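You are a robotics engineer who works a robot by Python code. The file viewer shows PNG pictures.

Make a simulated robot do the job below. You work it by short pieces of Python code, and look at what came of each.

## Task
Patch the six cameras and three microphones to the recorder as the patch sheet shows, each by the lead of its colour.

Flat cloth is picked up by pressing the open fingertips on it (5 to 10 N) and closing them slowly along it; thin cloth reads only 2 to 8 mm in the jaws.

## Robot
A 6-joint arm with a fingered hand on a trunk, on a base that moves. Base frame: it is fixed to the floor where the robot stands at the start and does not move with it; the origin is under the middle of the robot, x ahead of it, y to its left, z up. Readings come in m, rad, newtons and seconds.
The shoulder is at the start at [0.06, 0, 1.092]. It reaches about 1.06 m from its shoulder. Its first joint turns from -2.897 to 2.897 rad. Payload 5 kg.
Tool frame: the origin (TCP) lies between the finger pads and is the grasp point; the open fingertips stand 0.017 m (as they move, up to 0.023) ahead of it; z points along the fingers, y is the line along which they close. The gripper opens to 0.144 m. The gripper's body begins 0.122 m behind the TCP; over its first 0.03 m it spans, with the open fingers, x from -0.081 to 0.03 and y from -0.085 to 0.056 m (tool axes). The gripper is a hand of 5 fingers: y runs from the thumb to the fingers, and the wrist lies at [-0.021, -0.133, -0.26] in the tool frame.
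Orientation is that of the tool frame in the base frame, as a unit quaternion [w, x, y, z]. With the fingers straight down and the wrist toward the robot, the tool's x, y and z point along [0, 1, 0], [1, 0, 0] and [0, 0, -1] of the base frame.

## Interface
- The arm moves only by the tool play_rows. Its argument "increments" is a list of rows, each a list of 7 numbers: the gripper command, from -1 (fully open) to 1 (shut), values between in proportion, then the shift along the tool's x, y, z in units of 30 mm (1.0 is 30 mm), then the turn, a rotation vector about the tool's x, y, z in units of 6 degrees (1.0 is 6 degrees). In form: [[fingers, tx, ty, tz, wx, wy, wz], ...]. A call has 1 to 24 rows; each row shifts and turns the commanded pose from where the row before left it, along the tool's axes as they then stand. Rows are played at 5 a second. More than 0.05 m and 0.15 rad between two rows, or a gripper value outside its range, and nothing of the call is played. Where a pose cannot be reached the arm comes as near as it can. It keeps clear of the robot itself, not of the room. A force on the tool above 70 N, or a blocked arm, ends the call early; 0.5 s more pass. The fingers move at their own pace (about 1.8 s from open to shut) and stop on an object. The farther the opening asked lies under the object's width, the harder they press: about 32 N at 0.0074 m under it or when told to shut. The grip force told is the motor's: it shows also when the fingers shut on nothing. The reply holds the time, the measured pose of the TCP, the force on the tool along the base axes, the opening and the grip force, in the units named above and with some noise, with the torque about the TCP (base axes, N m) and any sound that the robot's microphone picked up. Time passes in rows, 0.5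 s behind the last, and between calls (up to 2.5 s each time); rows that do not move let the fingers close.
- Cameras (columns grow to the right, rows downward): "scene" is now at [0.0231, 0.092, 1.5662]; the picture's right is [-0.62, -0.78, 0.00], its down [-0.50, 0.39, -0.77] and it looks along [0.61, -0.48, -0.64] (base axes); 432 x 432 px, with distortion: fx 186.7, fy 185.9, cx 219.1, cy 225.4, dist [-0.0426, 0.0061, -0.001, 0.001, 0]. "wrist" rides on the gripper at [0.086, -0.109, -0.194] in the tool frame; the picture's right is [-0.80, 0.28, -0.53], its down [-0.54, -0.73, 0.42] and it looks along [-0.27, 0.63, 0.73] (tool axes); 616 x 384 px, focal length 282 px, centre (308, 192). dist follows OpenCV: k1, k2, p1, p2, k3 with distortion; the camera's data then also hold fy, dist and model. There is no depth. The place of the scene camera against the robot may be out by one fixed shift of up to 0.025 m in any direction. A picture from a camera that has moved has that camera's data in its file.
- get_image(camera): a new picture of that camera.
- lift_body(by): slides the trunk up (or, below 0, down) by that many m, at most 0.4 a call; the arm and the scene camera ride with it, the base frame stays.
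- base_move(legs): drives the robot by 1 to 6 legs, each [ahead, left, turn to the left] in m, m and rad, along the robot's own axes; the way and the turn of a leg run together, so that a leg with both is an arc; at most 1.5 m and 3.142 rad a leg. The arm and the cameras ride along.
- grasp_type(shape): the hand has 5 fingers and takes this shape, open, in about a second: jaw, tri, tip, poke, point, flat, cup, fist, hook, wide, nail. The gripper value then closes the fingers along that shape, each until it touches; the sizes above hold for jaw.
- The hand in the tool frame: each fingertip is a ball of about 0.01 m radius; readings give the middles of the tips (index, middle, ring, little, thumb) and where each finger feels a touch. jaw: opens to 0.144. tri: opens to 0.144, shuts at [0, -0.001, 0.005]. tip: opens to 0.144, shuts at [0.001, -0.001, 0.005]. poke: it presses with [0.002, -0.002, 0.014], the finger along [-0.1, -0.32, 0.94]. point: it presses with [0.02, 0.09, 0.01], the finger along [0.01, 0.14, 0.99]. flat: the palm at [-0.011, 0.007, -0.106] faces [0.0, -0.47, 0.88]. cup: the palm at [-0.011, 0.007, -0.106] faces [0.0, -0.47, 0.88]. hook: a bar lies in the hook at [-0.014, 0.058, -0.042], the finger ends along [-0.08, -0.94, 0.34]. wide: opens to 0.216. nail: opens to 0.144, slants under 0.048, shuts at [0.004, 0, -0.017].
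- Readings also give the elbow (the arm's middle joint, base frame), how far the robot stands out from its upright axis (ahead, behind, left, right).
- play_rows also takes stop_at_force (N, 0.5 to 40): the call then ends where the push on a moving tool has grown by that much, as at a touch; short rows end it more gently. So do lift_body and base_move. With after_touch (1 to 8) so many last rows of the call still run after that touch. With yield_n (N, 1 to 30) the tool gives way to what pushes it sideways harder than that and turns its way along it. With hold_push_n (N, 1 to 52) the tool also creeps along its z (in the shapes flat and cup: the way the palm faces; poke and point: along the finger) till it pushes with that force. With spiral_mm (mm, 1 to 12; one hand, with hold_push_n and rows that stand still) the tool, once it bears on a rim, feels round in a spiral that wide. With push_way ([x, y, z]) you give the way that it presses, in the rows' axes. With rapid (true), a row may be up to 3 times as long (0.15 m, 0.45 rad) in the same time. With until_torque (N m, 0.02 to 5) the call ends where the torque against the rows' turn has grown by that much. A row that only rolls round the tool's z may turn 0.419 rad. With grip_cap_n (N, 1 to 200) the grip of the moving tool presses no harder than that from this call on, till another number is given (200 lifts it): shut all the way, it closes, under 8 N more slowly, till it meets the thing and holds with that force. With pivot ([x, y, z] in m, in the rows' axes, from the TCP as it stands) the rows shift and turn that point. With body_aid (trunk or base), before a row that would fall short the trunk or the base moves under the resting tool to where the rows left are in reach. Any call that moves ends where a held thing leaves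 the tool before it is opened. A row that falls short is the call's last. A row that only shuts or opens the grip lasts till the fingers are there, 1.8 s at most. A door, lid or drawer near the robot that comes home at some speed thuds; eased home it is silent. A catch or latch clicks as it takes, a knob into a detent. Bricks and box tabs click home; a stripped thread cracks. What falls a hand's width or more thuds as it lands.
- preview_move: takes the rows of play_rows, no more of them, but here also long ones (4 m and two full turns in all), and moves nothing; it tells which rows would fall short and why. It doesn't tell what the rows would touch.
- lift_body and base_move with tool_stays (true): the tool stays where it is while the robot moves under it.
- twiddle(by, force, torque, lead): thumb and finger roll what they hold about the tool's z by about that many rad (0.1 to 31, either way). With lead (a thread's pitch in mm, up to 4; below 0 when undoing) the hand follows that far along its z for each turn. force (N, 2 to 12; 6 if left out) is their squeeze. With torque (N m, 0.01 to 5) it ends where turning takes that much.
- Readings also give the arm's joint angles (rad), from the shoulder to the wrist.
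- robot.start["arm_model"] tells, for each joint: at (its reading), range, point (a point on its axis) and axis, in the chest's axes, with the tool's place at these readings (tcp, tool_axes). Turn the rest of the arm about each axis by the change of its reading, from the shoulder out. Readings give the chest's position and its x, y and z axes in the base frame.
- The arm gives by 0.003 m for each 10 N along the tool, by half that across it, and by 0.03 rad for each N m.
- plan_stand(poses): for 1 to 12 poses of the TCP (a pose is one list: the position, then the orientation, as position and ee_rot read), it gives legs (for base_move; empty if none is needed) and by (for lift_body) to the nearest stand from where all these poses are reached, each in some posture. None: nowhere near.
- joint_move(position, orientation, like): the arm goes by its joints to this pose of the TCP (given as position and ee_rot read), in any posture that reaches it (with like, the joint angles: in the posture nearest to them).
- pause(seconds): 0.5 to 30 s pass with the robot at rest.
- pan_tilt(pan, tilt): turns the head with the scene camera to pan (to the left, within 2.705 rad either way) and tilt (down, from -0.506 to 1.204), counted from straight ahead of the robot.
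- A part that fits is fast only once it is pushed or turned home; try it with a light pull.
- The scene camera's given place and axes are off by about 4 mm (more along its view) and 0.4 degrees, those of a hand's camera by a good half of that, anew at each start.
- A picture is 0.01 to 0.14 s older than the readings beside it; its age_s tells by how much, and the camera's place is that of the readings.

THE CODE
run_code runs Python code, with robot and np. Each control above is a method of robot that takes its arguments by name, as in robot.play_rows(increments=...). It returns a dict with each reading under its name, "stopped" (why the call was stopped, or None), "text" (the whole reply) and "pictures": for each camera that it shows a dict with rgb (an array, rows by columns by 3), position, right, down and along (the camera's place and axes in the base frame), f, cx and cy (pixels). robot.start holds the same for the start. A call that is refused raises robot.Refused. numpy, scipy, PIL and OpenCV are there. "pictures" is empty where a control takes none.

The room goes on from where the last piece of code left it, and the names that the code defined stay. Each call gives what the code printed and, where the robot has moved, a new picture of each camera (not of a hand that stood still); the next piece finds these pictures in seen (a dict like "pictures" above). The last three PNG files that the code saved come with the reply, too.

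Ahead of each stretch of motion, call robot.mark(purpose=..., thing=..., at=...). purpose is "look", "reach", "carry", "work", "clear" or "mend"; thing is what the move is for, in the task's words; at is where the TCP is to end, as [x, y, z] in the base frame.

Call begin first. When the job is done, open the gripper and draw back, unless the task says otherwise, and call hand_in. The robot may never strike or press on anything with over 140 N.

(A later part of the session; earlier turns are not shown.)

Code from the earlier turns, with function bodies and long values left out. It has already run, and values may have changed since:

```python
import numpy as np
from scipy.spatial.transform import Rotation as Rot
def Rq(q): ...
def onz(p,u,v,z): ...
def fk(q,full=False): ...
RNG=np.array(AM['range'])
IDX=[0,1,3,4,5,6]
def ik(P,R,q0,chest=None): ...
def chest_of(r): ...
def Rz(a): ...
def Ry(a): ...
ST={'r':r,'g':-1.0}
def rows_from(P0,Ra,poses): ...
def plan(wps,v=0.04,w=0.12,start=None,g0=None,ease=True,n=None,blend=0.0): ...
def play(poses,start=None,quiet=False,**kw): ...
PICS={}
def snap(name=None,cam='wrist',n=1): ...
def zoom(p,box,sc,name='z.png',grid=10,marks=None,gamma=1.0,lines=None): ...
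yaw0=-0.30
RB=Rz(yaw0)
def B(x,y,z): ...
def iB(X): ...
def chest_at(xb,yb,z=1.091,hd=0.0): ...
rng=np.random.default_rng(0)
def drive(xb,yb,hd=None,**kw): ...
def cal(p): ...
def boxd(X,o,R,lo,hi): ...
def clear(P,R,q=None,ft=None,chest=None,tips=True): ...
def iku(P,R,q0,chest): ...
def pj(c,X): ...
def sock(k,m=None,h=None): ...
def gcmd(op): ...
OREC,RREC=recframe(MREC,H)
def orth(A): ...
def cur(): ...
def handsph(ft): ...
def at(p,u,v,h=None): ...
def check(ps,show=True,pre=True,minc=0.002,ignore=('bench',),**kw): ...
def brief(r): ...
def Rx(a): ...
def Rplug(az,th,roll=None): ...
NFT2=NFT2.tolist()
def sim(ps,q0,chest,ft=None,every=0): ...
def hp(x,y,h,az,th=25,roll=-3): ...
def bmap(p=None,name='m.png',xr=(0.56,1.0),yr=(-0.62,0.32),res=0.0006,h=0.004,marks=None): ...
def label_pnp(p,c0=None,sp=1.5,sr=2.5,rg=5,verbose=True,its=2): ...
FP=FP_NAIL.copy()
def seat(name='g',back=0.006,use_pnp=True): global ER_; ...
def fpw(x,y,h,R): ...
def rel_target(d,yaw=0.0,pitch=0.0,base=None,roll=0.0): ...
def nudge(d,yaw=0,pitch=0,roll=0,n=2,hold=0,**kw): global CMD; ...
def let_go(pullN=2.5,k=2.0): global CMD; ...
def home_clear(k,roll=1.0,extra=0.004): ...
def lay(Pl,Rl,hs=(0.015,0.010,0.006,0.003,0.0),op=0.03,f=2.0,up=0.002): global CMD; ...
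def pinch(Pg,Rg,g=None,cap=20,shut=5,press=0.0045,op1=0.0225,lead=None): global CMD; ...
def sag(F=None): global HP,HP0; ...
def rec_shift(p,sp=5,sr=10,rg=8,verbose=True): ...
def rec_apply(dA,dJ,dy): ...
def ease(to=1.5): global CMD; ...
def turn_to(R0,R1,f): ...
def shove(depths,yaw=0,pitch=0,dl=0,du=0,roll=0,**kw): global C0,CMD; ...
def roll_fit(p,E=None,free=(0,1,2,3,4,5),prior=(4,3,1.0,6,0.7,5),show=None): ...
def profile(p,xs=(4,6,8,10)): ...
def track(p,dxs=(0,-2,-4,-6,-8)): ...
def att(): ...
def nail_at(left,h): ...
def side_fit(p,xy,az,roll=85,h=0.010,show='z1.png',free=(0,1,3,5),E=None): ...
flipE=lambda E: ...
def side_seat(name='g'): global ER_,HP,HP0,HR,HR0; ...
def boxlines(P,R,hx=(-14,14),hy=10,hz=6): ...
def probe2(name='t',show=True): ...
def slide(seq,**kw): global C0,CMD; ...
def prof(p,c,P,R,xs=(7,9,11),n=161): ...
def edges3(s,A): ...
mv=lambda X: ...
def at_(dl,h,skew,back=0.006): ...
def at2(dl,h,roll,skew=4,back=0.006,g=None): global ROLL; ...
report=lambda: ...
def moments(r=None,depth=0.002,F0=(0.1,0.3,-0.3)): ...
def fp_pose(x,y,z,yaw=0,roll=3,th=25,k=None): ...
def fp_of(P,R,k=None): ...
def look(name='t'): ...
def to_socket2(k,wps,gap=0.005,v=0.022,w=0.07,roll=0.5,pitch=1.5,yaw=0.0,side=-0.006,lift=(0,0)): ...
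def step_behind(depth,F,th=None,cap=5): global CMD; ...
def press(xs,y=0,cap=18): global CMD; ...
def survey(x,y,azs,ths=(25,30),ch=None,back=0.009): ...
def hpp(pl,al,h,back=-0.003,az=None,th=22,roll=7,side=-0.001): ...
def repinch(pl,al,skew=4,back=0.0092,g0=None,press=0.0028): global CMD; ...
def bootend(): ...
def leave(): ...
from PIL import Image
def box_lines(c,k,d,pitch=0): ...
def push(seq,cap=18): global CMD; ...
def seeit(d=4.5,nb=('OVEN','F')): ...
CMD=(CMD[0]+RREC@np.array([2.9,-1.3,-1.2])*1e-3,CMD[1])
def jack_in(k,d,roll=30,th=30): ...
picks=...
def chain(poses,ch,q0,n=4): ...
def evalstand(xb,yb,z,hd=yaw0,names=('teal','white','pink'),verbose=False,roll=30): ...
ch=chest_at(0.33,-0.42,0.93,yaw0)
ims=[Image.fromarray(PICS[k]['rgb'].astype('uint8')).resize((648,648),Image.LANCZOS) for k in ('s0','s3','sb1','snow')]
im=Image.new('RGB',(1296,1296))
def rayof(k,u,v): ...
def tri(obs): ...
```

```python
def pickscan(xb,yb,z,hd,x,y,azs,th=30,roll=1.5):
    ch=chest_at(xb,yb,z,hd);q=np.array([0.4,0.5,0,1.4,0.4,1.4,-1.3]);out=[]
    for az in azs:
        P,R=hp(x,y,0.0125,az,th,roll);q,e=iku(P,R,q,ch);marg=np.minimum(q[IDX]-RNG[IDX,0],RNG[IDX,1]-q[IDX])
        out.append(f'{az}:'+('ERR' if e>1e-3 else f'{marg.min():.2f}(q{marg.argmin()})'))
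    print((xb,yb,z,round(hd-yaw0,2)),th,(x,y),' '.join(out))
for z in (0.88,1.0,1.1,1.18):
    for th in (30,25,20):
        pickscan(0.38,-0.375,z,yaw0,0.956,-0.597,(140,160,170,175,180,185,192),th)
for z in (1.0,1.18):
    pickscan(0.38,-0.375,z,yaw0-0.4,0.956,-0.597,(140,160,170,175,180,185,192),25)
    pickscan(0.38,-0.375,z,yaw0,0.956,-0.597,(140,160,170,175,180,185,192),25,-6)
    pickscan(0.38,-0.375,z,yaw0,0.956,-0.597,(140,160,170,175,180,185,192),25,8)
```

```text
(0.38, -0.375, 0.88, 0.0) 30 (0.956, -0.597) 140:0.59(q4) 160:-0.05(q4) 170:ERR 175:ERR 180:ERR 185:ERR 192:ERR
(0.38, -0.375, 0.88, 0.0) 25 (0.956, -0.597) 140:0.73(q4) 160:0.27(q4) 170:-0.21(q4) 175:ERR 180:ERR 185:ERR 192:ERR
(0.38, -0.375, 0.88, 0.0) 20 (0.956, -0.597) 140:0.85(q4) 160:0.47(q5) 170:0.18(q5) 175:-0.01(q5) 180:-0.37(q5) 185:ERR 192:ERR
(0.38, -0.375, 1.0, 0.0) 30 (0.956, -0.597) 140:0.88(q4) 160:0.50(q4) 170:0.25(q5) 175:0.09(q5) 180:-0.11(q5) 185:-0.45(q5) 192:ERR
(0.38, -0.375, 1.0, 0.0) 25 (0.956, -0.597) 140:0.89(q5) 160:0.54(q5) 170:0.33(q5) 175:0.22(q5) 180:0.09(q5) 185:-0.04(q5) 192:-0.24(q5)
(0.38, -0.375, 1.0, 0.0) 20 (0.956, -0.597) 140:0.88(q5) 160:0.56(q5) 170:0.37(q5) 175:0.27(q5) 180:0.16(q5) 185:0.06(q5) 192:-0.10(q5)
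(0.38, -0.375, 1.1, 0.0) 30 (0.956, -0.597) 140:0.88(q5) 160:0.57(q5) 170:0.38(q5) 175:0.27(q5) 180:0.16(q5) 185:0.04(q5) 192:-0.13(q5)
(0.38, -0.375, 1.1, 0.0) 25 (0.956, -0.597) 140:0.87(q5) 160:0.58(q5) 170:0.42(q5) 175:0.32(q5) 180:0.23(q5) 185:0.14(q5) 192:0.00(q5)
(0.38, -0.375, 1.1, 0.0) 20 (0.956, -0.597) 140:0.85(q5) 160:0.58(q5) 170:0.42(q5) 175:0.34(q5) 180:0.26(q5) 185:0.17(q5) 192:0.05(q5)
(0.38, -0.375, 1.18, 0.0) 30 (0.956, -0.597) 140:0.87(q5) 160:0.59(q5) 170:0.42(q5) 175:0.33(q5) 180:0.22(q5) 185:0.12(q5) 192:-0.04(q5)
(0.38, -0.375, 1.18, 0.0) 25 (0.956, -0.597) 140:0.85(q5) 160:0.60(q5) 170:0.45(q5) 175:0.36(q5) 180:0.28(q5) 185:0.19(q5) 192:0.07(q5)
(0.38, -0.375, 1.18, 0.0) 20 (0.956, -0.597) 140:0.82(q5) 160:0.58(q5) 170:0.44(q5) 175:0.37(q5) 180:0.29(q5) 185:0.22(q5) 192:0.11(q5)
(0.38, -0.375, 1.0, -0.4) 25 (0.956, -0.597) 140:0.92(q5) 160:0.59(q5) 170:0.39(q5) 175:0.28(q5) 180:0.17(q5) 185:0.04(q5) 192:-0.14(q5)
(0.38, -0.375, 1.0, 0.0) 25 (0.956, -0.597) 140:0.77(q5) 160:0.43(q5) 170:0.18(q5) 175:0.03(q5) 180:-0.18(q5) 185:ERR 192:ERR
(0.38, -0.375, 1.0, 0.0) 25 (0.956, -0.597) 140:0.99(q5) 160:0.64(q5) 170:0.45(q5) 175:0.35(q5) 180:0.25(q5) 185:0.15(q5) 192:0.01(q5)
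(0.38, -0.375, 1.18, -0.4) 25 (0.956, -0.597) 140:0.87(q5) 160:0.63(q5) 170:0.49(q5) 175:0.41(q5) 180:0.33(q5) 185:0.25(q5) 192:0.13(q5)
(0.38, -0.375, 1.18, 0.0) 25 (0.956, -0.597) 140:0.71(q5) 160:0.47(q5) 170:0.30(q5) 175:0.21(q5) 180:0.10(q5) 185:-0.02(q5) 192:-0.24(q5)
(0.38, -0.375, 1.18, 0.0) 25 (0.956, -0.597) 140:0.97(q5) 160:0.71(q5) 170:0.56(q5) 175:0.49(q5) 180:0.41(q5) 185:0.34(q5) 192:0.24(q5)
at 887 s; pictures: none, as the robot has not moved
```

```python
FLAT=['A','B','C','D','E','F','WIDE','FACE','HANDS','HOB','OVEN','TOP']
def plugd(X,k):
    L=(X-sock(k))@RREC
    def cap(a,b,r):
        a=np.array(a)*1e-3;b=np.array(b)*1e-3;t=np.clip((L-a)@(b-a)/((b-a)@(b-a)),0,1);return np.linalg.norm(L-a-t[:,None]*(b-a),axis=1)-r*1e-3
    if k in FLAT: d=boxd(X,sock(k),RREC,(-0.029,-0.01,-0.007),(0,0.01,0.006))
    else: d=cap((0,0,0),(-25,0,0),6.3)
    return np.minimum(d,cap((-28,0,-1),(-38,0,-2),3.5)),np.minimum(cap((-38,0,-2),(-75,0,-12),2),cap((-75,0,-12),(-115,0,-40),2))
JFT=[[0.004,0.0145,-0.016],[-0.0121,-0.003,-0.083],[-0.036,-0.006,-0.0925],[-0.052,-0.008,-0.1],[0.003,-0.0155,-0.018]]
def handsph2(ft):
    S=handsph(ft);t=np.array(ft[4]);return np.vstack([S,[0.002,t[1]-0.021,t[2]-0.006,0.0125]])
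def plugclear(P,R,ks,ft=JFT):
    S=handsph2(ft);X=P+S[:,:3]@R.T;o={}
    for k in ks:
        a,b=plugd(X,k);o[k]=(int(round((a-S[:,3]).min()*1000)),int(round((b-S[:,3]).min()*1000)))
    return o
def jpose(k,x,roll,th=30,yaw=0,pitch=0,y=0,z=0,hold=0.0065):
    """hand pose with the jack's axis on the socket's; x = FP along the axis (mm); the hand rolls about that axis"""
    R=RREC@Rz(np.radians(yaw))@Ry(np.radians(pitch))@RB.T@Rplug(0,np.radians(th),np.radians(roll));up=RREC@Rz(np.radians(yaw))@Ry(np.radians(pitch))@Rx(np.radians(roll))@[0,0,hold]
    return sock(k)+RREC@np.array([x,y,z])*1e-3+up-R@FP,R
for k,ks in (('G',['TOP','OVEN','F','H']),('H',['TOP','G','J']),('J',['TOP','H']),('CLIP',['TOP','G','H','BOOM']),('BOOM',['CLIP','H','J'])):
    for roll in (-15,0,15,30,45):
        P,R=jpose(k,-21,roll);print(k,roll,plugclear(P,R,ks),{a:round(b*1000) for a,b in clear(P,R,ft=JFT).items() if b<0.04})
```

```text
G -15 {'TOP': (5, -4), 'OVEN': (14, 6), 'F': (-7, 3), 'H': (18, 22)} {'rec': 10, 'sheet': 19}
G 0 {'TOP': (-5, -16), 'OVEN': (27, 26), 'F': (3, 16), 'H': (9, 10)} {'rec': 10, 'sheet': 38}
G 15 {'TOP': (4, 3), 'OVEN': (46, 51), 'F': (12, 25), 'H': (-1, -2)} {'rec': 10}
G 30 {'TOP': (16, 23), 'OVEN': (62, 70), 'F': (21, 34), 'H': (-11, -12)} {'bench': 36, 'rec': 10}
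G 45 {'TOP': (29, 39), 'OVEN': (74, 83), 'F': (31, 44), 'H': (-6, -5)} {'bench': 24, 'rec': 10}
H -15 {'TOP': (14, 6), 'G': (-8, 0), 'J': (18, 22)} {'rec': 10, 'sheet': 20}
H 0 {'TOP': (27, 26), 'G': (-2, 8), 'J': (9, 10)} {'rec': 10, 'sheet': 39}
H 15 {'TOP': (46, 51), 'G': (8, 17), 'J': (-1, -2)} {'rec': 10}
H 30 {'TOP': (62, 70), 'G': (18, 26), 'J': (-11, -12)} {'bench': 36, 'rec': 10}
H 45 {'TOP': (74, 83), 'G': (27, 35), 'J': (-6, -5)} {'bench': 24, 'rec': 10}
J -15 {'TOP': (52, 44), 'H': (-8, 0)} {'rec': 10, 'sheet': 21}
J 0 {'TOP': (70, 74), 'H': (-2, 8)} {'rec': 10, 'sheet': 40}
J 15 {'TOP': (93, 98), 'H': (8, 17)} {'rec': 10}
J 30 {'TOP': (110, 118), 'H': (18, 26)} {'bench': 36, 'rec': 10}
J 45 {'TOP': (121, 130), 'H': (27, 35)} {'bench': 24, 'rec': 10}
CLIP -15 {'TOP': (-7, 3), 'G': (67, 75), 'H': (80, 88), 'BOOM': (18, 22)} {'rec': 10, 'sheet': 31}
CLIP 0 {'TOP': (3, 16), 'G': (71, 79), 'H': (76, 84), 'BOOM': (9, 10)} {'rec': 10, 'sheet': 32}
CLIP 15 {'TOP': (12, 25), 'G': (67, 75), 'H': (72, 76), 'BOOM': (-1, -2)} {'rec': 10, 'sheet': 28}
CLIP 30 {'TOP': (21, 34), 'G': (63, 71), 'H': (60, 64), 'BOOM': (-11, -12)} {'rec': 10, 'sheet': 27}
CLIP 45 {'TOP': (31, 44), 'G': (59, 65), 'H': (49, 52), 'BOOM': (-6, -5)} {'rec': 10, 'sheet': 25}
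BOOM -15 {'CLIP': (-8, 0), 'H': (67, 75), 'J': (80, 88)} {'rec': 10, 'sheet': 37}
BOOM 0 {'CLIP': (-2, 8), 'H': (71, 79), 'J': (76, 84)} {'rec': 10, 'sheet': 33}
BOOM 15 {'CLIP': (8, 17), 'H': (67, 75), 'J': (72, 76)} {'rec': 10, 'sheet': 29}
BOOM 30 {'CLIP': (18, 26), 'H': (63, 71), 'J': (60, 64)} {'rec': 10, 'sheet': 28}
BOOM 45 {'CLIP': (27, 35), 'H': (59, 65), 'J': (49, 52)} {'rec': 10, 'sheet': 26}
at 887 s; pictures: none, as the robot has not moved
```

```python
def pathq(wps,ch,q0,v=0.028,w=0.11,ft=NFT2,every=3,start=None):
    ps=plan([(P,R,1) for P,R in wps[1:]],v=v,w=w,start=wps[0],g0=1,blend=1.2)
    q=iku(*wps[0],q0,ch)[0];sim(ps,q,ch,ft=ft,every=every);return ps
for z in (1.12,1.17):
    ch=chest_at(0.38,-0.37,z,yaw0);print('z',z)
    W=[hp(0.96,-0.597,0.0125,187,27,3),hp(0.92,-0.60,0.06,175,25,5),hp(0.83,-0.55,0.12,125,18,15),hp(0.77,-0.42,0.14,65,10,30),hp(0.76,-0.28,0.12,15,15,30),hp(0.79,-0.19,0.08,-5,25,28),jpose('G',-58,28,27),jpose('G',-21,28,27)]
    pathq(W,ch,[0.4,0.5,0,1.4,-0.4,2.2,-2.4])
```

```text
z 1.12
38 rows err 0.0117 dq 0.33 margin [2.14 0.82 0.   1.97 0.47 0.03] end [-0.61  0.23  2.22 -0.89  0.78  2.92] {'bench': (0.01, 0), 'rec': (0.01, 37)}
[[ 0.46  1.24  0.7  -0.62  2.4  -2.9 ]
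 [ 0.53  0.95  1.11 -0.35  2.06 -2.61]
 [ 0.59  0.69  1.46 -0.11  1.74 -2.26]
 [ 0.64  0.45  1.76  0.07  1.46 -1.96]
 [ 0.64  0.23  2.    0.17  1.24 -1.62]
 [ 0.57  0.06  2.17  0.17  1.07 -1.16]
 [ 0.46 -0.1   2.31  0.06  0.97 -0.63]
 [ 0.31 -0.23  2.42 -0.09  0.93 -0.05]
 [ 0.14 -0.35  2.54 -0.16  0.85  0.54]
 [-0.12 -0.37  2.57 -0.34  0.88  1.23]
 [-0.45 -0.29  2.57 -0.57  0.86  2.06]
 [-0.72 -0.05  2.49 -0.84  0.82  2.9 ]
 [-0.66  0.17  2.29 -0.9   0.79  2.98]]
z 1.17
38 rows err 0.0219 dq 0.36 margin [2.16 0.73 0.   1.95 0.55 0.  ] end [-0.59  0.35  2.21 -0.91  0.68  3.  ] {'bench': (0.01, 0), 'rec': (0.01, 37)}
[[ 0.46  1.33  0.66 -0.57  2.32 -2.86]
 [ 0.53  1.02  1.11 -0.3   1.97 -2.58]
 [ 0.59  0.76  1.47 -0.06  1.64 -2.25]
 [ 0.64  0.53  1.78  0.12  1.35 -1.97]
 [ 0.64  0.32  2.03  0.24  1.12 -1.64]
 [ 0.57  0.16  2.21  0.26  0.93 -1.2 ]
 [ 0.46 -0.    2.36  0.16  0.81 -0.65]
 [ 0.31 -0.13  2.48 -0.    0.75 -0.04]
 [ 0.14 -0.21  2.57 -0.1   0.68  0.57]
 [-0.12 -0.2   2.57 -0.32  0.73  1.29]
 [-0.46 -0.12  2.57 -0.59  0.72  2.18]
 [-0.7   0.08  2.5  -0.87  0.68  3.  ]
 [-0.63  0.29  2.27 -0.88  0.7   3.  ]]
at 887 s; pictures: none, as the robot has not moved
```

```python
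c_,A_=chest_of(ST['r']);Pc,Rc=cur();qc=np.array(ST['r']['joint angles'])
def prev_q(q):
    ps=[]
    for f in np.linspace(0,1,9)[1:]:
        p_,R_=fk(qc+(np.array(q)-qc)*f);ps.append((c_+A_@p_,A_@R_,1))
    t=robot.preview_move(increments=rows_from(Pc,Rc,ps))['text']
    return 'ok' if 'every row' in t else ('body' if 'body' in t.split(';')[0] else 'x')
for q1 in (-0.6,-0.2,0.2,0.5):
    for el in (2.0,2.25,2.45):
        print(q1,el,[(q2,prev_q([q1,q2,0,el,-0.6,1.0,1.2])) for q2 in (-0.2,-0.35,-0.45,-0.55,-0.7)])
```

```text
-0.6 2.0 [(-0.2, 'ok'), (-0.35, 'ok'), (-0.45, 'ok'), (-0.55, 'body'), (-0.7, 'body')]
-0.6 2.25 [(-0.2, 'ok'), (-0.35, 'ok'), (-0.45, 'ok'), (-0.55, 'body'), (-0.7, 'body')]
-0.6 2.45 [(-0.2, 'ok'), (-0.35, 'ok'), (-0.45, 'ok'), (-0.55, 'body'), (-0.7, 'body')]
-0.2 2.0 [(-0.2, 'ok'), (-0.35, 'ok'), (-0.45, 'ok'), (-0.55, 'body'), (-0.7, 'body')]
-0.2 2.25 [(-0.2, 'ok'), (-0.35, 'ok'), (-0.45, 'ok'), (-0.55, 'body'), (-0.7, 'body')]
-0.2 2.45 [(-0.2, 'ok'), (-0.35, 'ok'), (-0.45, 'ok'), (-0.55, 'body'), (-0.7, 'body')]
0.2 2.0 [(-0.2, 'ok'), (-0.35, 'ok'), (-0.45, 'ok'), (-0.55, 'body'), (-0.7, 'body')]
0.2 2.25 [(-0.2, 'ok'), (-0.35, 'ok'), (-0.45, 'ok'), (-0.55, 'body'), (-0.7, 'body')]
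0.2 2.45 [(-0.2, 'ok'), (-0.35, 'ok'), (-0.45, 'ok'), (-0.55, 'body'), (-0.7, 'body')]
0.5 2.0 [(-0.2, 'ok'), (-0.35, 'ok'), (-0.45, 'ok'), (-0.55, 'body'), (-0.7, 'body')]
0.5 2.25 [(-0.2, 'ok'), (-0.35, 'ok'), (-0.45, 'ok'), (-0.55, 'body'), (-0.7, 'body')]
0.5 2.45 [(-0.2, 'ok'), (-0.35, 'ok'), (-0.45, 'ok'), (-0.55, 'body'), (-0.7, 'body')]
at 887 s; pictures: scene, wrist
```

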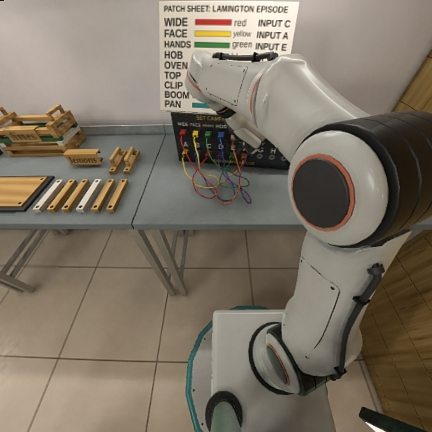

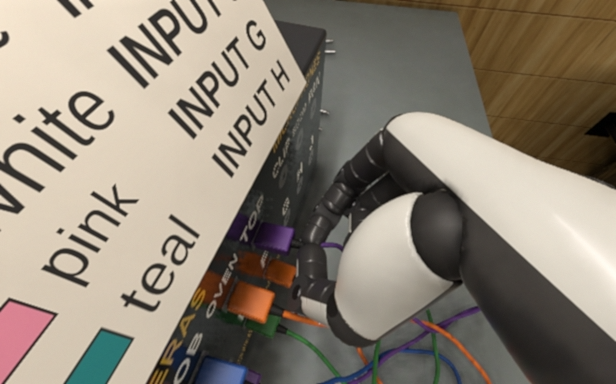

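```python
def evalstand2(xb,yb,z,hd=yaw0,names=('teal','white'),verbose=False,roll=25,th=30):
    ch=chest_at(xb,yb,z,hd);out=[]
    q0=iku(*jpose('G',-21,roll),[-0.6,0.1,0,1.9,-0.8,1.2,2.5],ch)[0]
    for nm in names:
        x,y,az=picks[nm]
        poses=[jpose('G',-21,roll),jpose('G',-70,roll),jpose('PAN',-70,roll),hp(0.80,-0.33,0.13,25,20,22),hp(0.82,-0.45,0.13,80,15,15),hp(x-0.05,y-0.02,0.07,az-25,25,5),hp(x,y,0.0125,az,th,1.5)]
        Q,m,err=chain(poses,ch,q0,n=3);m.pop('bench');m.pop('rec');marg=np.minimum(Q[:,IDX]-RNG[IDX,0],RNG[IDX,1]-Q[:,IDX]).min(0);k=min(m,key=m.get)
        out.append(f"{nm}: e{err:.3f} m{np.round(marg[2:],2)} sh{Q[:,1].min():.2f} b{np.abs(Q[:,5]).min():.2f} elbow{Q[-1,3]:.2f}")
    print((xb,yb,z,round(hd-yaw0,1)),'light %.2f'%np.hypot(xb-0.09,yb+0.585),' | '.join(out))
for xb,yb in ((0.26,-0.26),(0.30,-0.29),(0.34,-0.33),(0.38,-0.37)):
    for z in (0.93,1.0,1.06):
        evalstand2(xb,yb,z)
```

```text
(0.26, -0.26, 0.93, 0.0) light 0.37 teal: e0.034 m[ 0.17  2.03 -0.05  0.29] sh-0.22 b1.12 elbow0.21 | white: e0.038 m[0.17 2.03 0.94 0.71] sh-0.22 b1.12 elbow0.21
(0.26, -0.26, 1.0, 0.0) light 0.37 teal: e0.026 m[0.17 2.01 0.13 0.41] sh-0.18 b0.92 elbow0.21 | white: e0.033 m[0.17 2.01 1.   0.53] sh-0.18 b0.92 elbow0.21
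(0.26, -0.26, 1.06, 0.0) light 0.37 teal: e0.024 m[0.17 1.95 0.27 0.36] sh-0.12 b0.74 elbow0.21 | white: e0.031 m[0.17 1.95 1.06 0.36] sh-0.12 b0.74 elbow0.21
(0.3, -0.29, 0.93, 0.0) light 0.36 teal: e0.003 m[ 0.33  1.91 -0.28  0.05] sh-0.34 b1.13 elbow0.37 | white: e0.010 m[0.17 2.   0.8  0.62] sh-0.34 b1.13 elbow0.21
(0.3, -0.29, 1.0, 0.0) light 0.36 teal: e0.000 m[0.33 1.98 0.24 0.44] sh-0.31 b0.92 elbow0.49 | white: e0.004 m[0.17 1.98 0.86 0.44] sh-0.31 b0.92 elbow0.21
(0.3, -0.29, 1.06, 0.0) light 0.36 teal: e0.000 m[0.23 1.93 0.43 0.27] sh-0.24 b0.73 elbow0.55 | white: e0.002 m[0.17 1.93 0.93 0.27] sh-0.24 b0.73 elbow0.21
(0.34, -0.33, 0.93, 0.0) light 0.36 teal: e0.000 m[0.38 1.96 0.45 0.52] sh-0.47 b1.16 elbow0.92 | white: e0.000 m[0.38 1.96 1.04 0.52] sh-0.47 b1.16 elbow0.83
(0.34, -0.33, 1.0, 0.0) light 0.36 teal: e0.000 m[0.23 1.96 0.64 0.34] sh-0.44 b0.94 elbow1.00 | white: e0.000 m[0.23 1.96 1.17 0.34] sh-0.44 b0.94 elbow0.92
(0.34, -0.33, 1.06, 0.0) light 0.36 teal: e0.000 m[0.13 1.92 0.77 0.17] sh-0.37 b0.74 elbow1.02 | white: e0.000 m[0.13 1.92 1.26 0.17] sh-0.37 b0.74 elbow0.95
(0.38, -0.37, 0.93, 0.0) light 0.36 teal: e0.000 m[0.31 1.93 0.66 0.43] sh-0.59 b1.21 elbow1.23 | white: e0.000 m[0.31 1.93 1.2  0.43] sh-0.59 b1.21 elbow1.20
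(0.38, -0.37, 1.0, 0.0) light 0.36 teal: e0.000 m[0.15 1.95 0.83 0.25] sh-0.56 b0.99 elbow1.29 | white: e0.000 m[0.15 1.95 1.32 0.25] sh-0.56 b0.99 elbow1.26
(0.38, -0.37, 1.06, 0.0) light 0.36 teal: e0.000 m[0.04 1.93 0.96 0.08] sh-0.50 b0.79 elbow1.31 | white: e0.000 m[0.04 1.93 1.4  0.08] sh-0.50 b0.79 elbow1.28
at 887 s; pictures: none, as the robot has not moved
```

```python
L=leave()
P1,R1=fp_pose(-75,-14,30,0,8,29)
P2,R2=hp(0.745,-0.27,0.15,25,15,15)
gj=gcmd(0.021)
ps=L+plan([(P1,R1,gj),(P2,R2,gj)],v=0.026,w=0.1,start=L[-1][:2],g0=L[-1][2],blend=1.2)
ok=check(ps,ft=NFT2)
d=B(0.375,-0.365,0)-B(0.218,-0.177,0);c_,A_=chest_of(ST['r']);q=iku(P2,R2,ST['r']['joint angles'],(c_,A_))[0]
for f in (0,0.5,0.75,1): print(f,{k:round(v,3) for k,v in clear(P2+d*f,R2,q,ft=NFT2,chest=(c_+d*f,A_)).items() if v<0.12})
print({k:round(v,3) for k,v in clear(P2+d+[0,0,0.27],R2,q,ft=NFT2,chest=(c_+d+[0,0,0.27],A_)).items() if v<0.15})
```

```text
14 rows; ikerr 0.0 max dq 0.19 end q [ 0.18 -0.24  1.84 -0.59  1.35  0.74] {'rec': (0.032, 0), 'sheet': (0.05, 0)}
0 {}
0.5 {'rec': 0.089}
0.75 {'rec': 0.078}
1 {'bench': 0.112, 'rec': 0.098}
{}
at 887 s; pictures: scene, wrist
```

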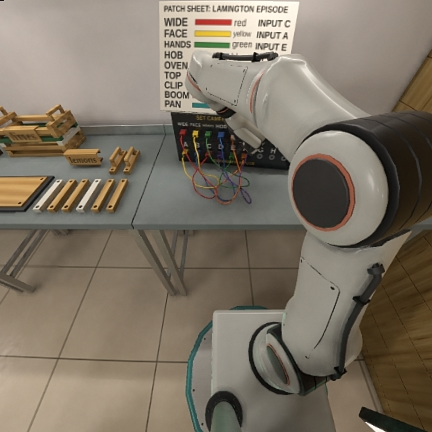

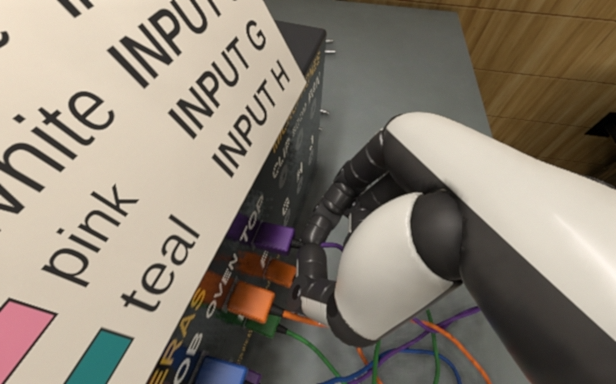

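```python
robot.mark(purpose='clear',thing='purple lead at TOP',at=ps[-1][0].tolist())
r=play(ps,start=CMD);CMD=ps[-1][:2]
PICS['mic0']=snap(n=6)
KK='G';WHAT='pink lead to G'
robot.mark(purpose='reach',thing='a jack of the pink lead',at=(P2+d+[0,0,0.27]).tolist())
r=robot.lift_body(by=0.27);ST['r']=r;brief(r)
r=drive(0.375,-0.365);print(r['chest position'])
p=snap('mic1',n=6);Image.fromarray(p['rgb'].astype('uint8')).resize((1232,768),Image.LANCZOS).save('w.png')
Image.fromarray(PICS['mic0']['rgb'].astype('uint8')).resize((1232,768),Image.LANCZOS).save('w0.png')
```

```text
t:890.6 | position:[0.632, -0.473, 0.9932] | ft_force:[-0.5, -0.5, 0.6] | ft_torque:[-0.01, 0.01, 0.0] | opening:0.0204 | finger_force:0.0 | joint angles:[0.178, -0.244, 0.0, 1.84, -0.593, 1.353, 0.735] | stopped:  | []
t:894.4 | position:[0.6319, -0.4735, 1.2622] | ft_force:[0.1, 0.2, -0.1] | ft_torque:[0.0, 0.01, -0.01] | opening:0.0204 | finger_force:0.1 | joint angles:[0.178, -0.244, 0.0, 1.836, -0.593, 1.358, 0.733] | stopped:  | []
t:896.5 | position:[0.7321, -0.6946, 1.2634] | ft_force:[0.7, -0.5, 0.5] | ft_torque:[0.03, 0.0, -0.05] | opening:0.0204 | finger_force:0.0 | joint angles:[0.178, -0.244, 0.0, 1.834, -0.595, 1.36, 0.731] | stopped:  | []
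base in bench frame [ 0.379 -0.366] -0.297 tcp [ 0.9047 -0.4472  1.2634]
[0.2539, -0.4598, 1.1515]
at 897 s; pictures: scene, wrist, w.png, w0.png
```

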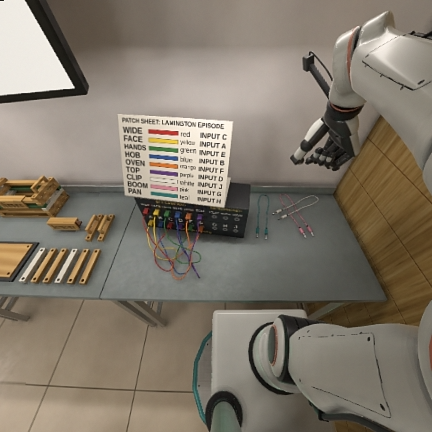

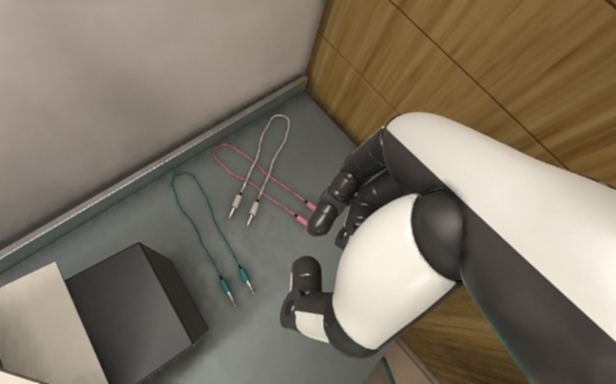

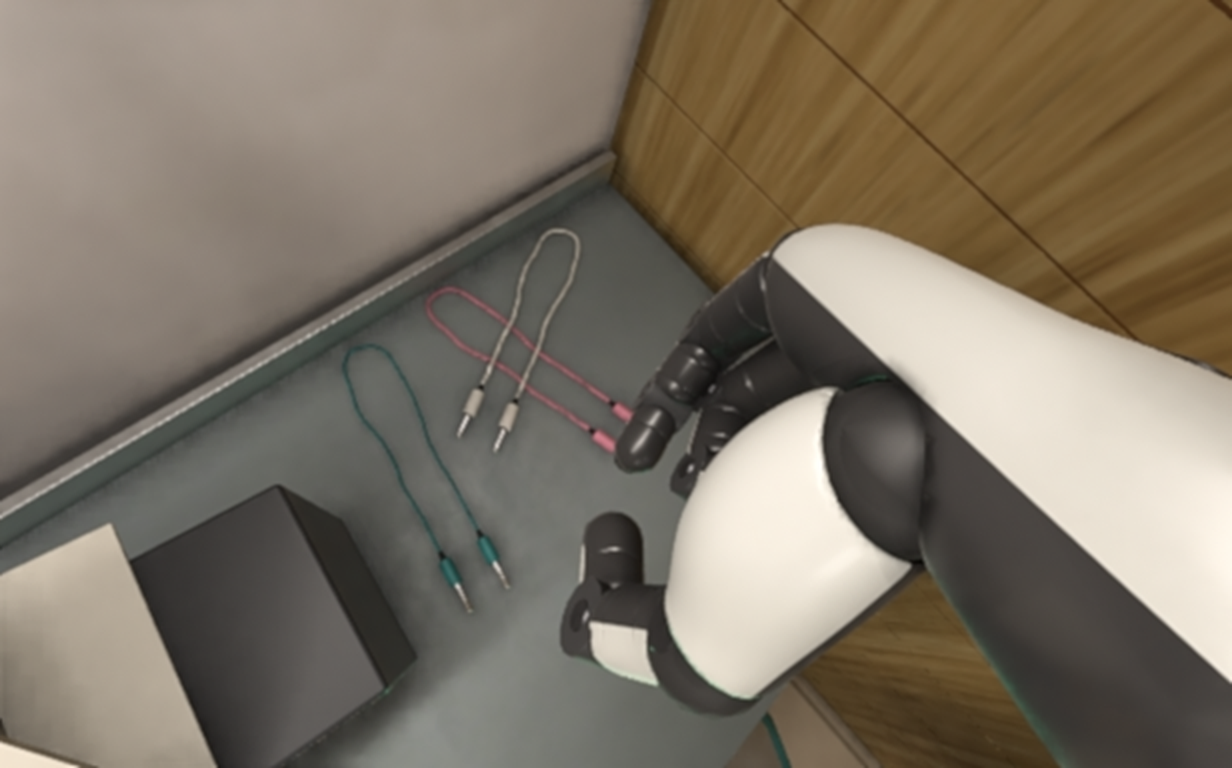

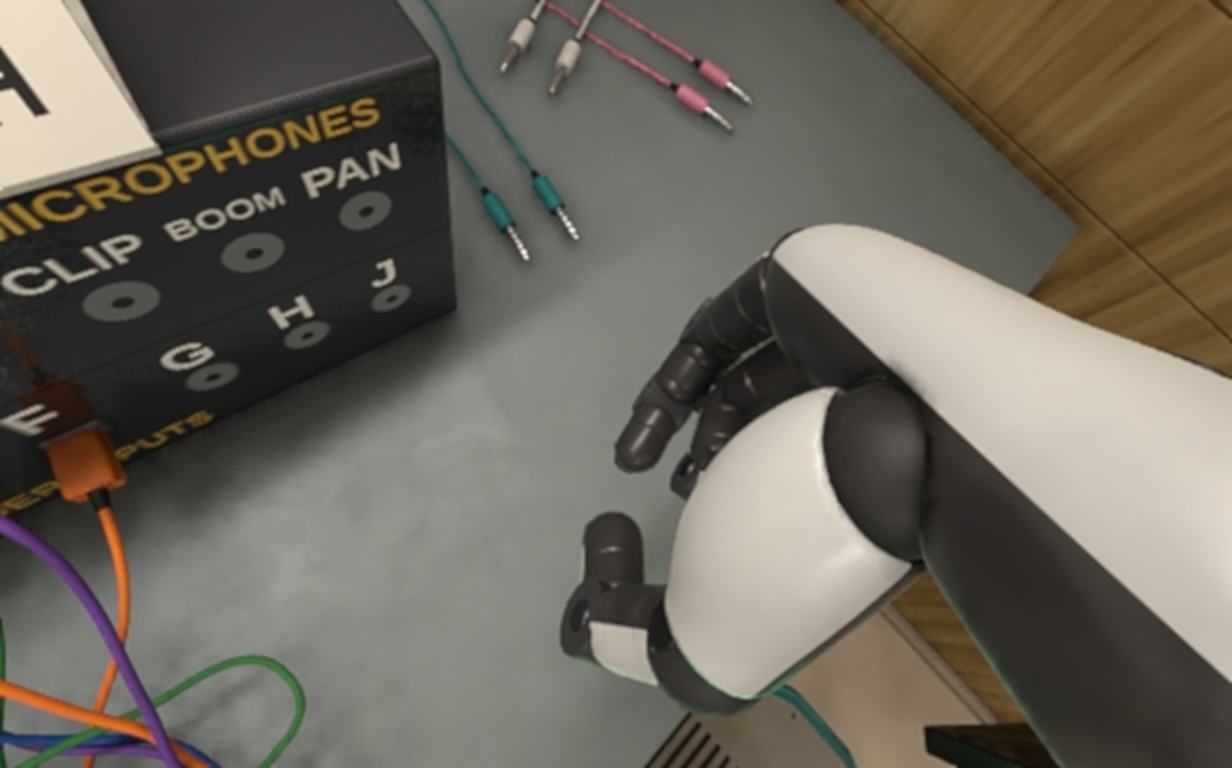

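```python
p=PICS['mic0'];c=label_pnp(p)
t=np.linspace(0,2*np.pi,25);circ=lambda c,k,r,x=0:pj(c,sock(k)+(RREC@np.stack([0*t+x,r*np.cos(t),r*np.sin(t)])).T)
zoom(c,(30,80,230,210),6,'z1.png',gamma=0.6,lines=[circ(c,k,r) for k in ('G','H','J','CLIP','BOOM','PAN') for r in (0.0032,0.012)])
bmap(PICS['mic1'],'z2.png',xr=(0.86,1.26),yr=(-0.8,-0.28),res=0.0005,h=0.005)
bmap(PICS['mic0'],'z3.png',xr=(0.86,1.12),yr=(-0.7,-0.28),res=0.0004,h=0.006)
for nm,(a,b) in {'pink1':((731,129),(679,90)),'pink2':((751,104),(701,65)),'white1':((553,95),(576,40)),'white2':((503,72),(530,20)),'teal1':((576,240),(540,178)),'teal2':((527,261),(489,194))}.items():
    X=np.array([at(p,(u-0.5)/2,(v-0.5)/2,0.006) for u,v in (a,b)])[:,:2];print(nm,np.round(X,4).tolist(),round(np.linalg.norm(X[0]-X[1])*1000),round(np.degrees(np.arctan2(*(X[0]-X[1])[::-1]))))
```

```text
labels CLIP:0.98 BOOM:0.98 PAN:0.99 F:0.96 G:0.98 H:0.97 J:0.98 MIC:0.92 REC:0.73 | shift [-1.1 -3.6  0.2] rot [ 0.7 -0.9 -0.9]
pink1 [[0.9071, -0.6043], [0.9643, -0.5938]] 58 -170
pink2 [[0.9168, -0.6441], [0.975, -0.6352]] 59 -171
white1 [[1.0167, -0.4905], [1.0541, -0.5501]] 70 122
white2 [[1.0562, -0.4703], [1.0913, -0.5291]] 68 121
teal1 [[0.9005, -0.4117], [0.9585, -0.4262]] 60 166
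teal2 [[0.9077, -0.3701], [0.968, -0.3844]] 62 167
at 897 s; pictures: z1.png, z2.png, z3.png
```

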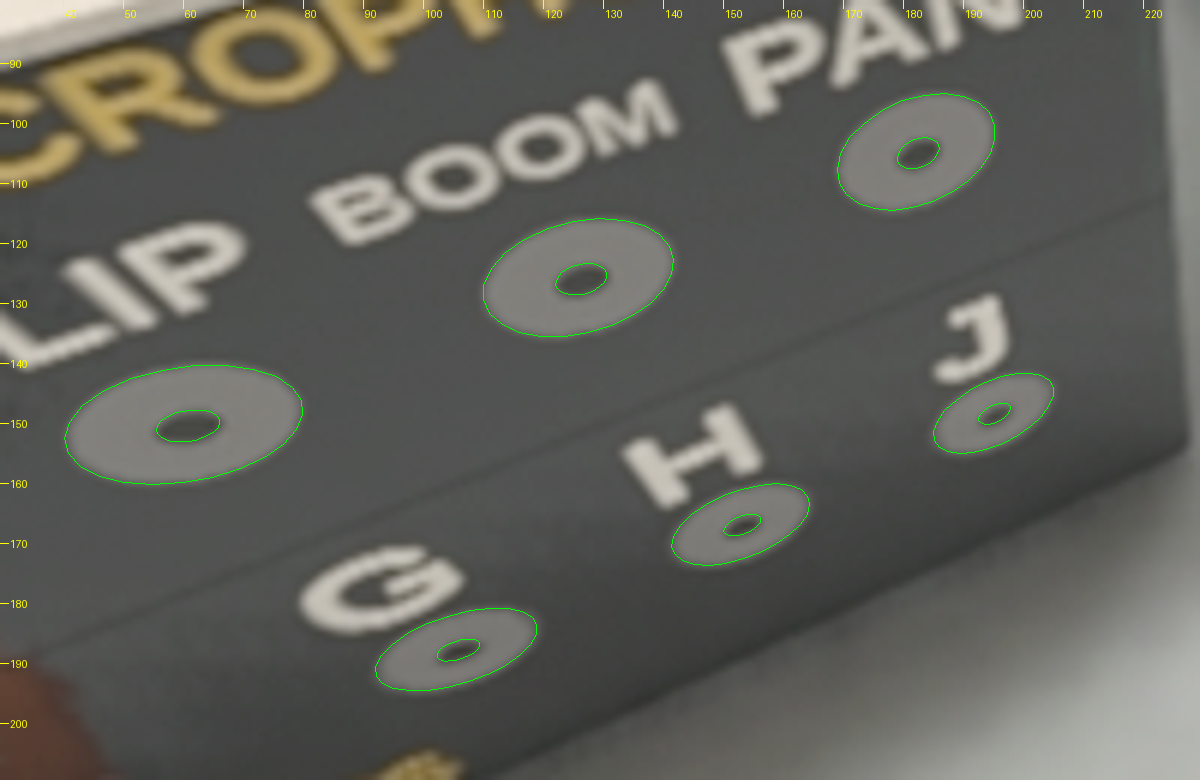

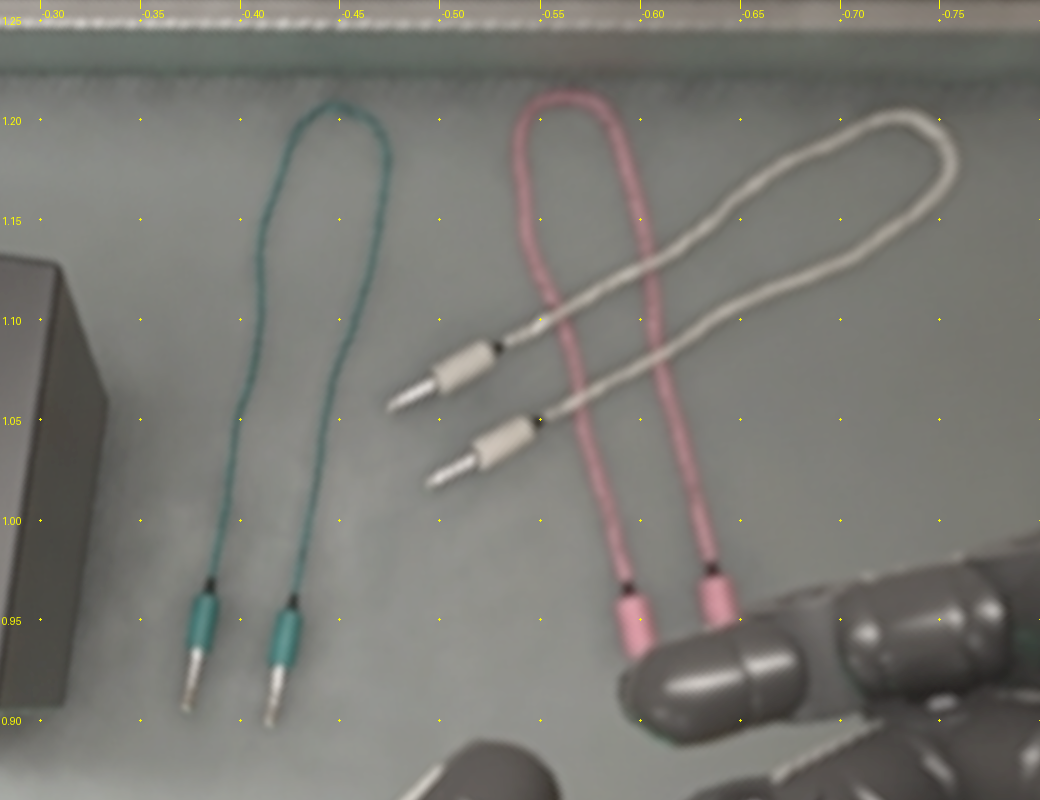

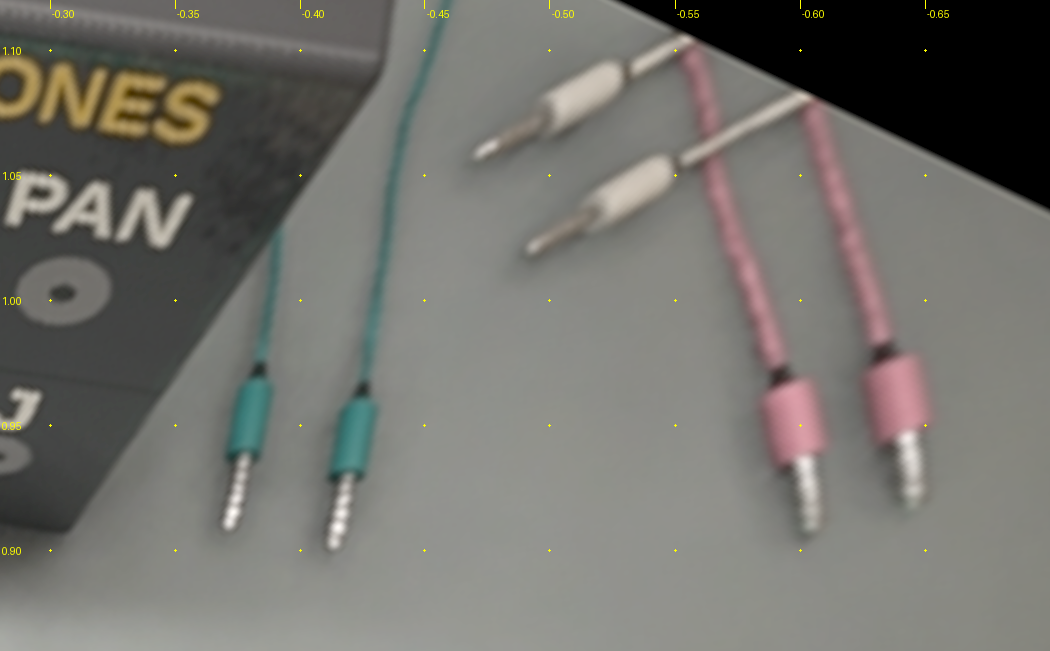

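```python
CMD=((cur()[0]+np.array(ST['r']['position']))/2,orth(cur()[1]+Rq(ST['r']['ee_rot'])+2*CMD[1]))
def jgrip(xy,al,az=None,th=25,roll=2,back=0.0065,h=0.0125,side=-0.0005): return hpp(xy,al,h,back,az,th,roll,side)
Ph,Rh=jgrip((0.950,-0.5963),np.radians(190),187,h=0.038)
W=[(*hp(0.90,-0.52,0.30,75,8,20),gj),(*hp(0.92,-0.57,0.16,140,18,8),gj),(*hp(0.945,-0.595,0.08,176,24,3),gj),(Ph,Rh,gj)]
ps=plan(W,v=0.032,w=0.125,start=CMD,blend=1.2)
q=sim(ps,ST['r']['joint angles'],chest_of(ST['r']),every=3);check(ps,ft=NFT2)
Pg,Rg=jgrip((0.950,-0.5963),np.radians(190),187);print(np.round(iku(Pg,Rg,q,chest_of(ST['r']))[0],2))
```

```text
25 rows err 0.0 dq 0.18 margin [2.25 0.84 0.69 2.27 0.53 0.1 ] end [ 0.48  1.22  0.74 -0.56  2.34 -2.9 ] {'bench': (0.027, 24)}
[[ 0.18 -0.24  1.83 -0.6   1.36  0.73]
 [ 0.29 -0.2   1.87 -0.41  1.24  0.35]
 [ 0.41 -0.09  1.87 -0.22  1.19 -0.18]
 [ 0.49  0.05  1.83 -0.07  1.2  -0.69]
 [ 0.57  0.21  1.77  0.1   1.27 -1.23]
 [ 0.61  0.41  1.65  0.14  1.43 -1.7 ]
 [ 0.61  0.63  1.45  0.04  1.65 -2.11]
 [ 0.56  0.9   1.14 -0.21  1.98 -2.47]
 [ 0.49  1.18  0.79 -0.52  2.3  -2.85]]
25 rows; ikerr 0.0 max dq 0.18 end q [ 0.48  1.22  0.74 -0.56  2.34 -2.9 ] {'bench': (0.027, 24)}
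[ 0.48  1.27  0.    0.72 -0.54  2.29 -2.88]
at 897 s; pictures: scene, wrist
```

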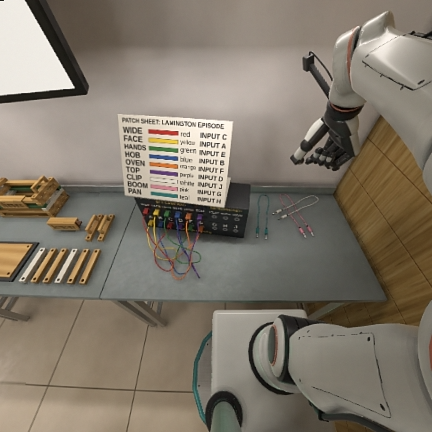

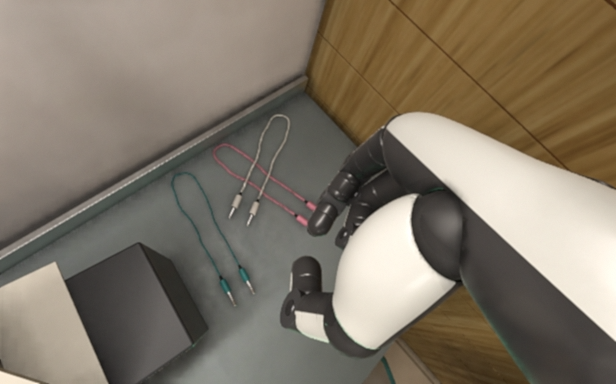

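```python
robot.mark(purpose='reach',thing='a jack of the pink lead',at=Ph.tolist())
r=play(ps,start=CMD);CMD=ps[-1][:2]
p=snap('h',n=8);Image.fromarray(p['rgb'].astype('uint8')).resize((1232,768),Image.LANCZOS).save('w.png')
zoom(p,(235,205,345,300),9,'z1.png',gamma=0.8)
print(np.round(RB.T@(cur()[0]-CMD[0])*1000,1),np.round(np.degrees(Rot.from_matrix(cur()[1]@CMD[1].T).as_rotvec()),2))
```

```text
t:903.1 | position:[0.7353, -0.8511, 0.8799] | ft_force:[-0.2, 0.4, 0.5] | ft_torque:[-0.02, 0.0, 0.02] | opening:0.0204 | finger_force:0.1 | joint angles:[0.482, 1.222, 0.0, 0.747, -0.564, 2.335, -2.899] | stopped:  | []
[ 1.3  1.  -1.7] [0.21 0.1  0.08]
at 903 s; pictures: scene, wrist, w.png, z1.png
```

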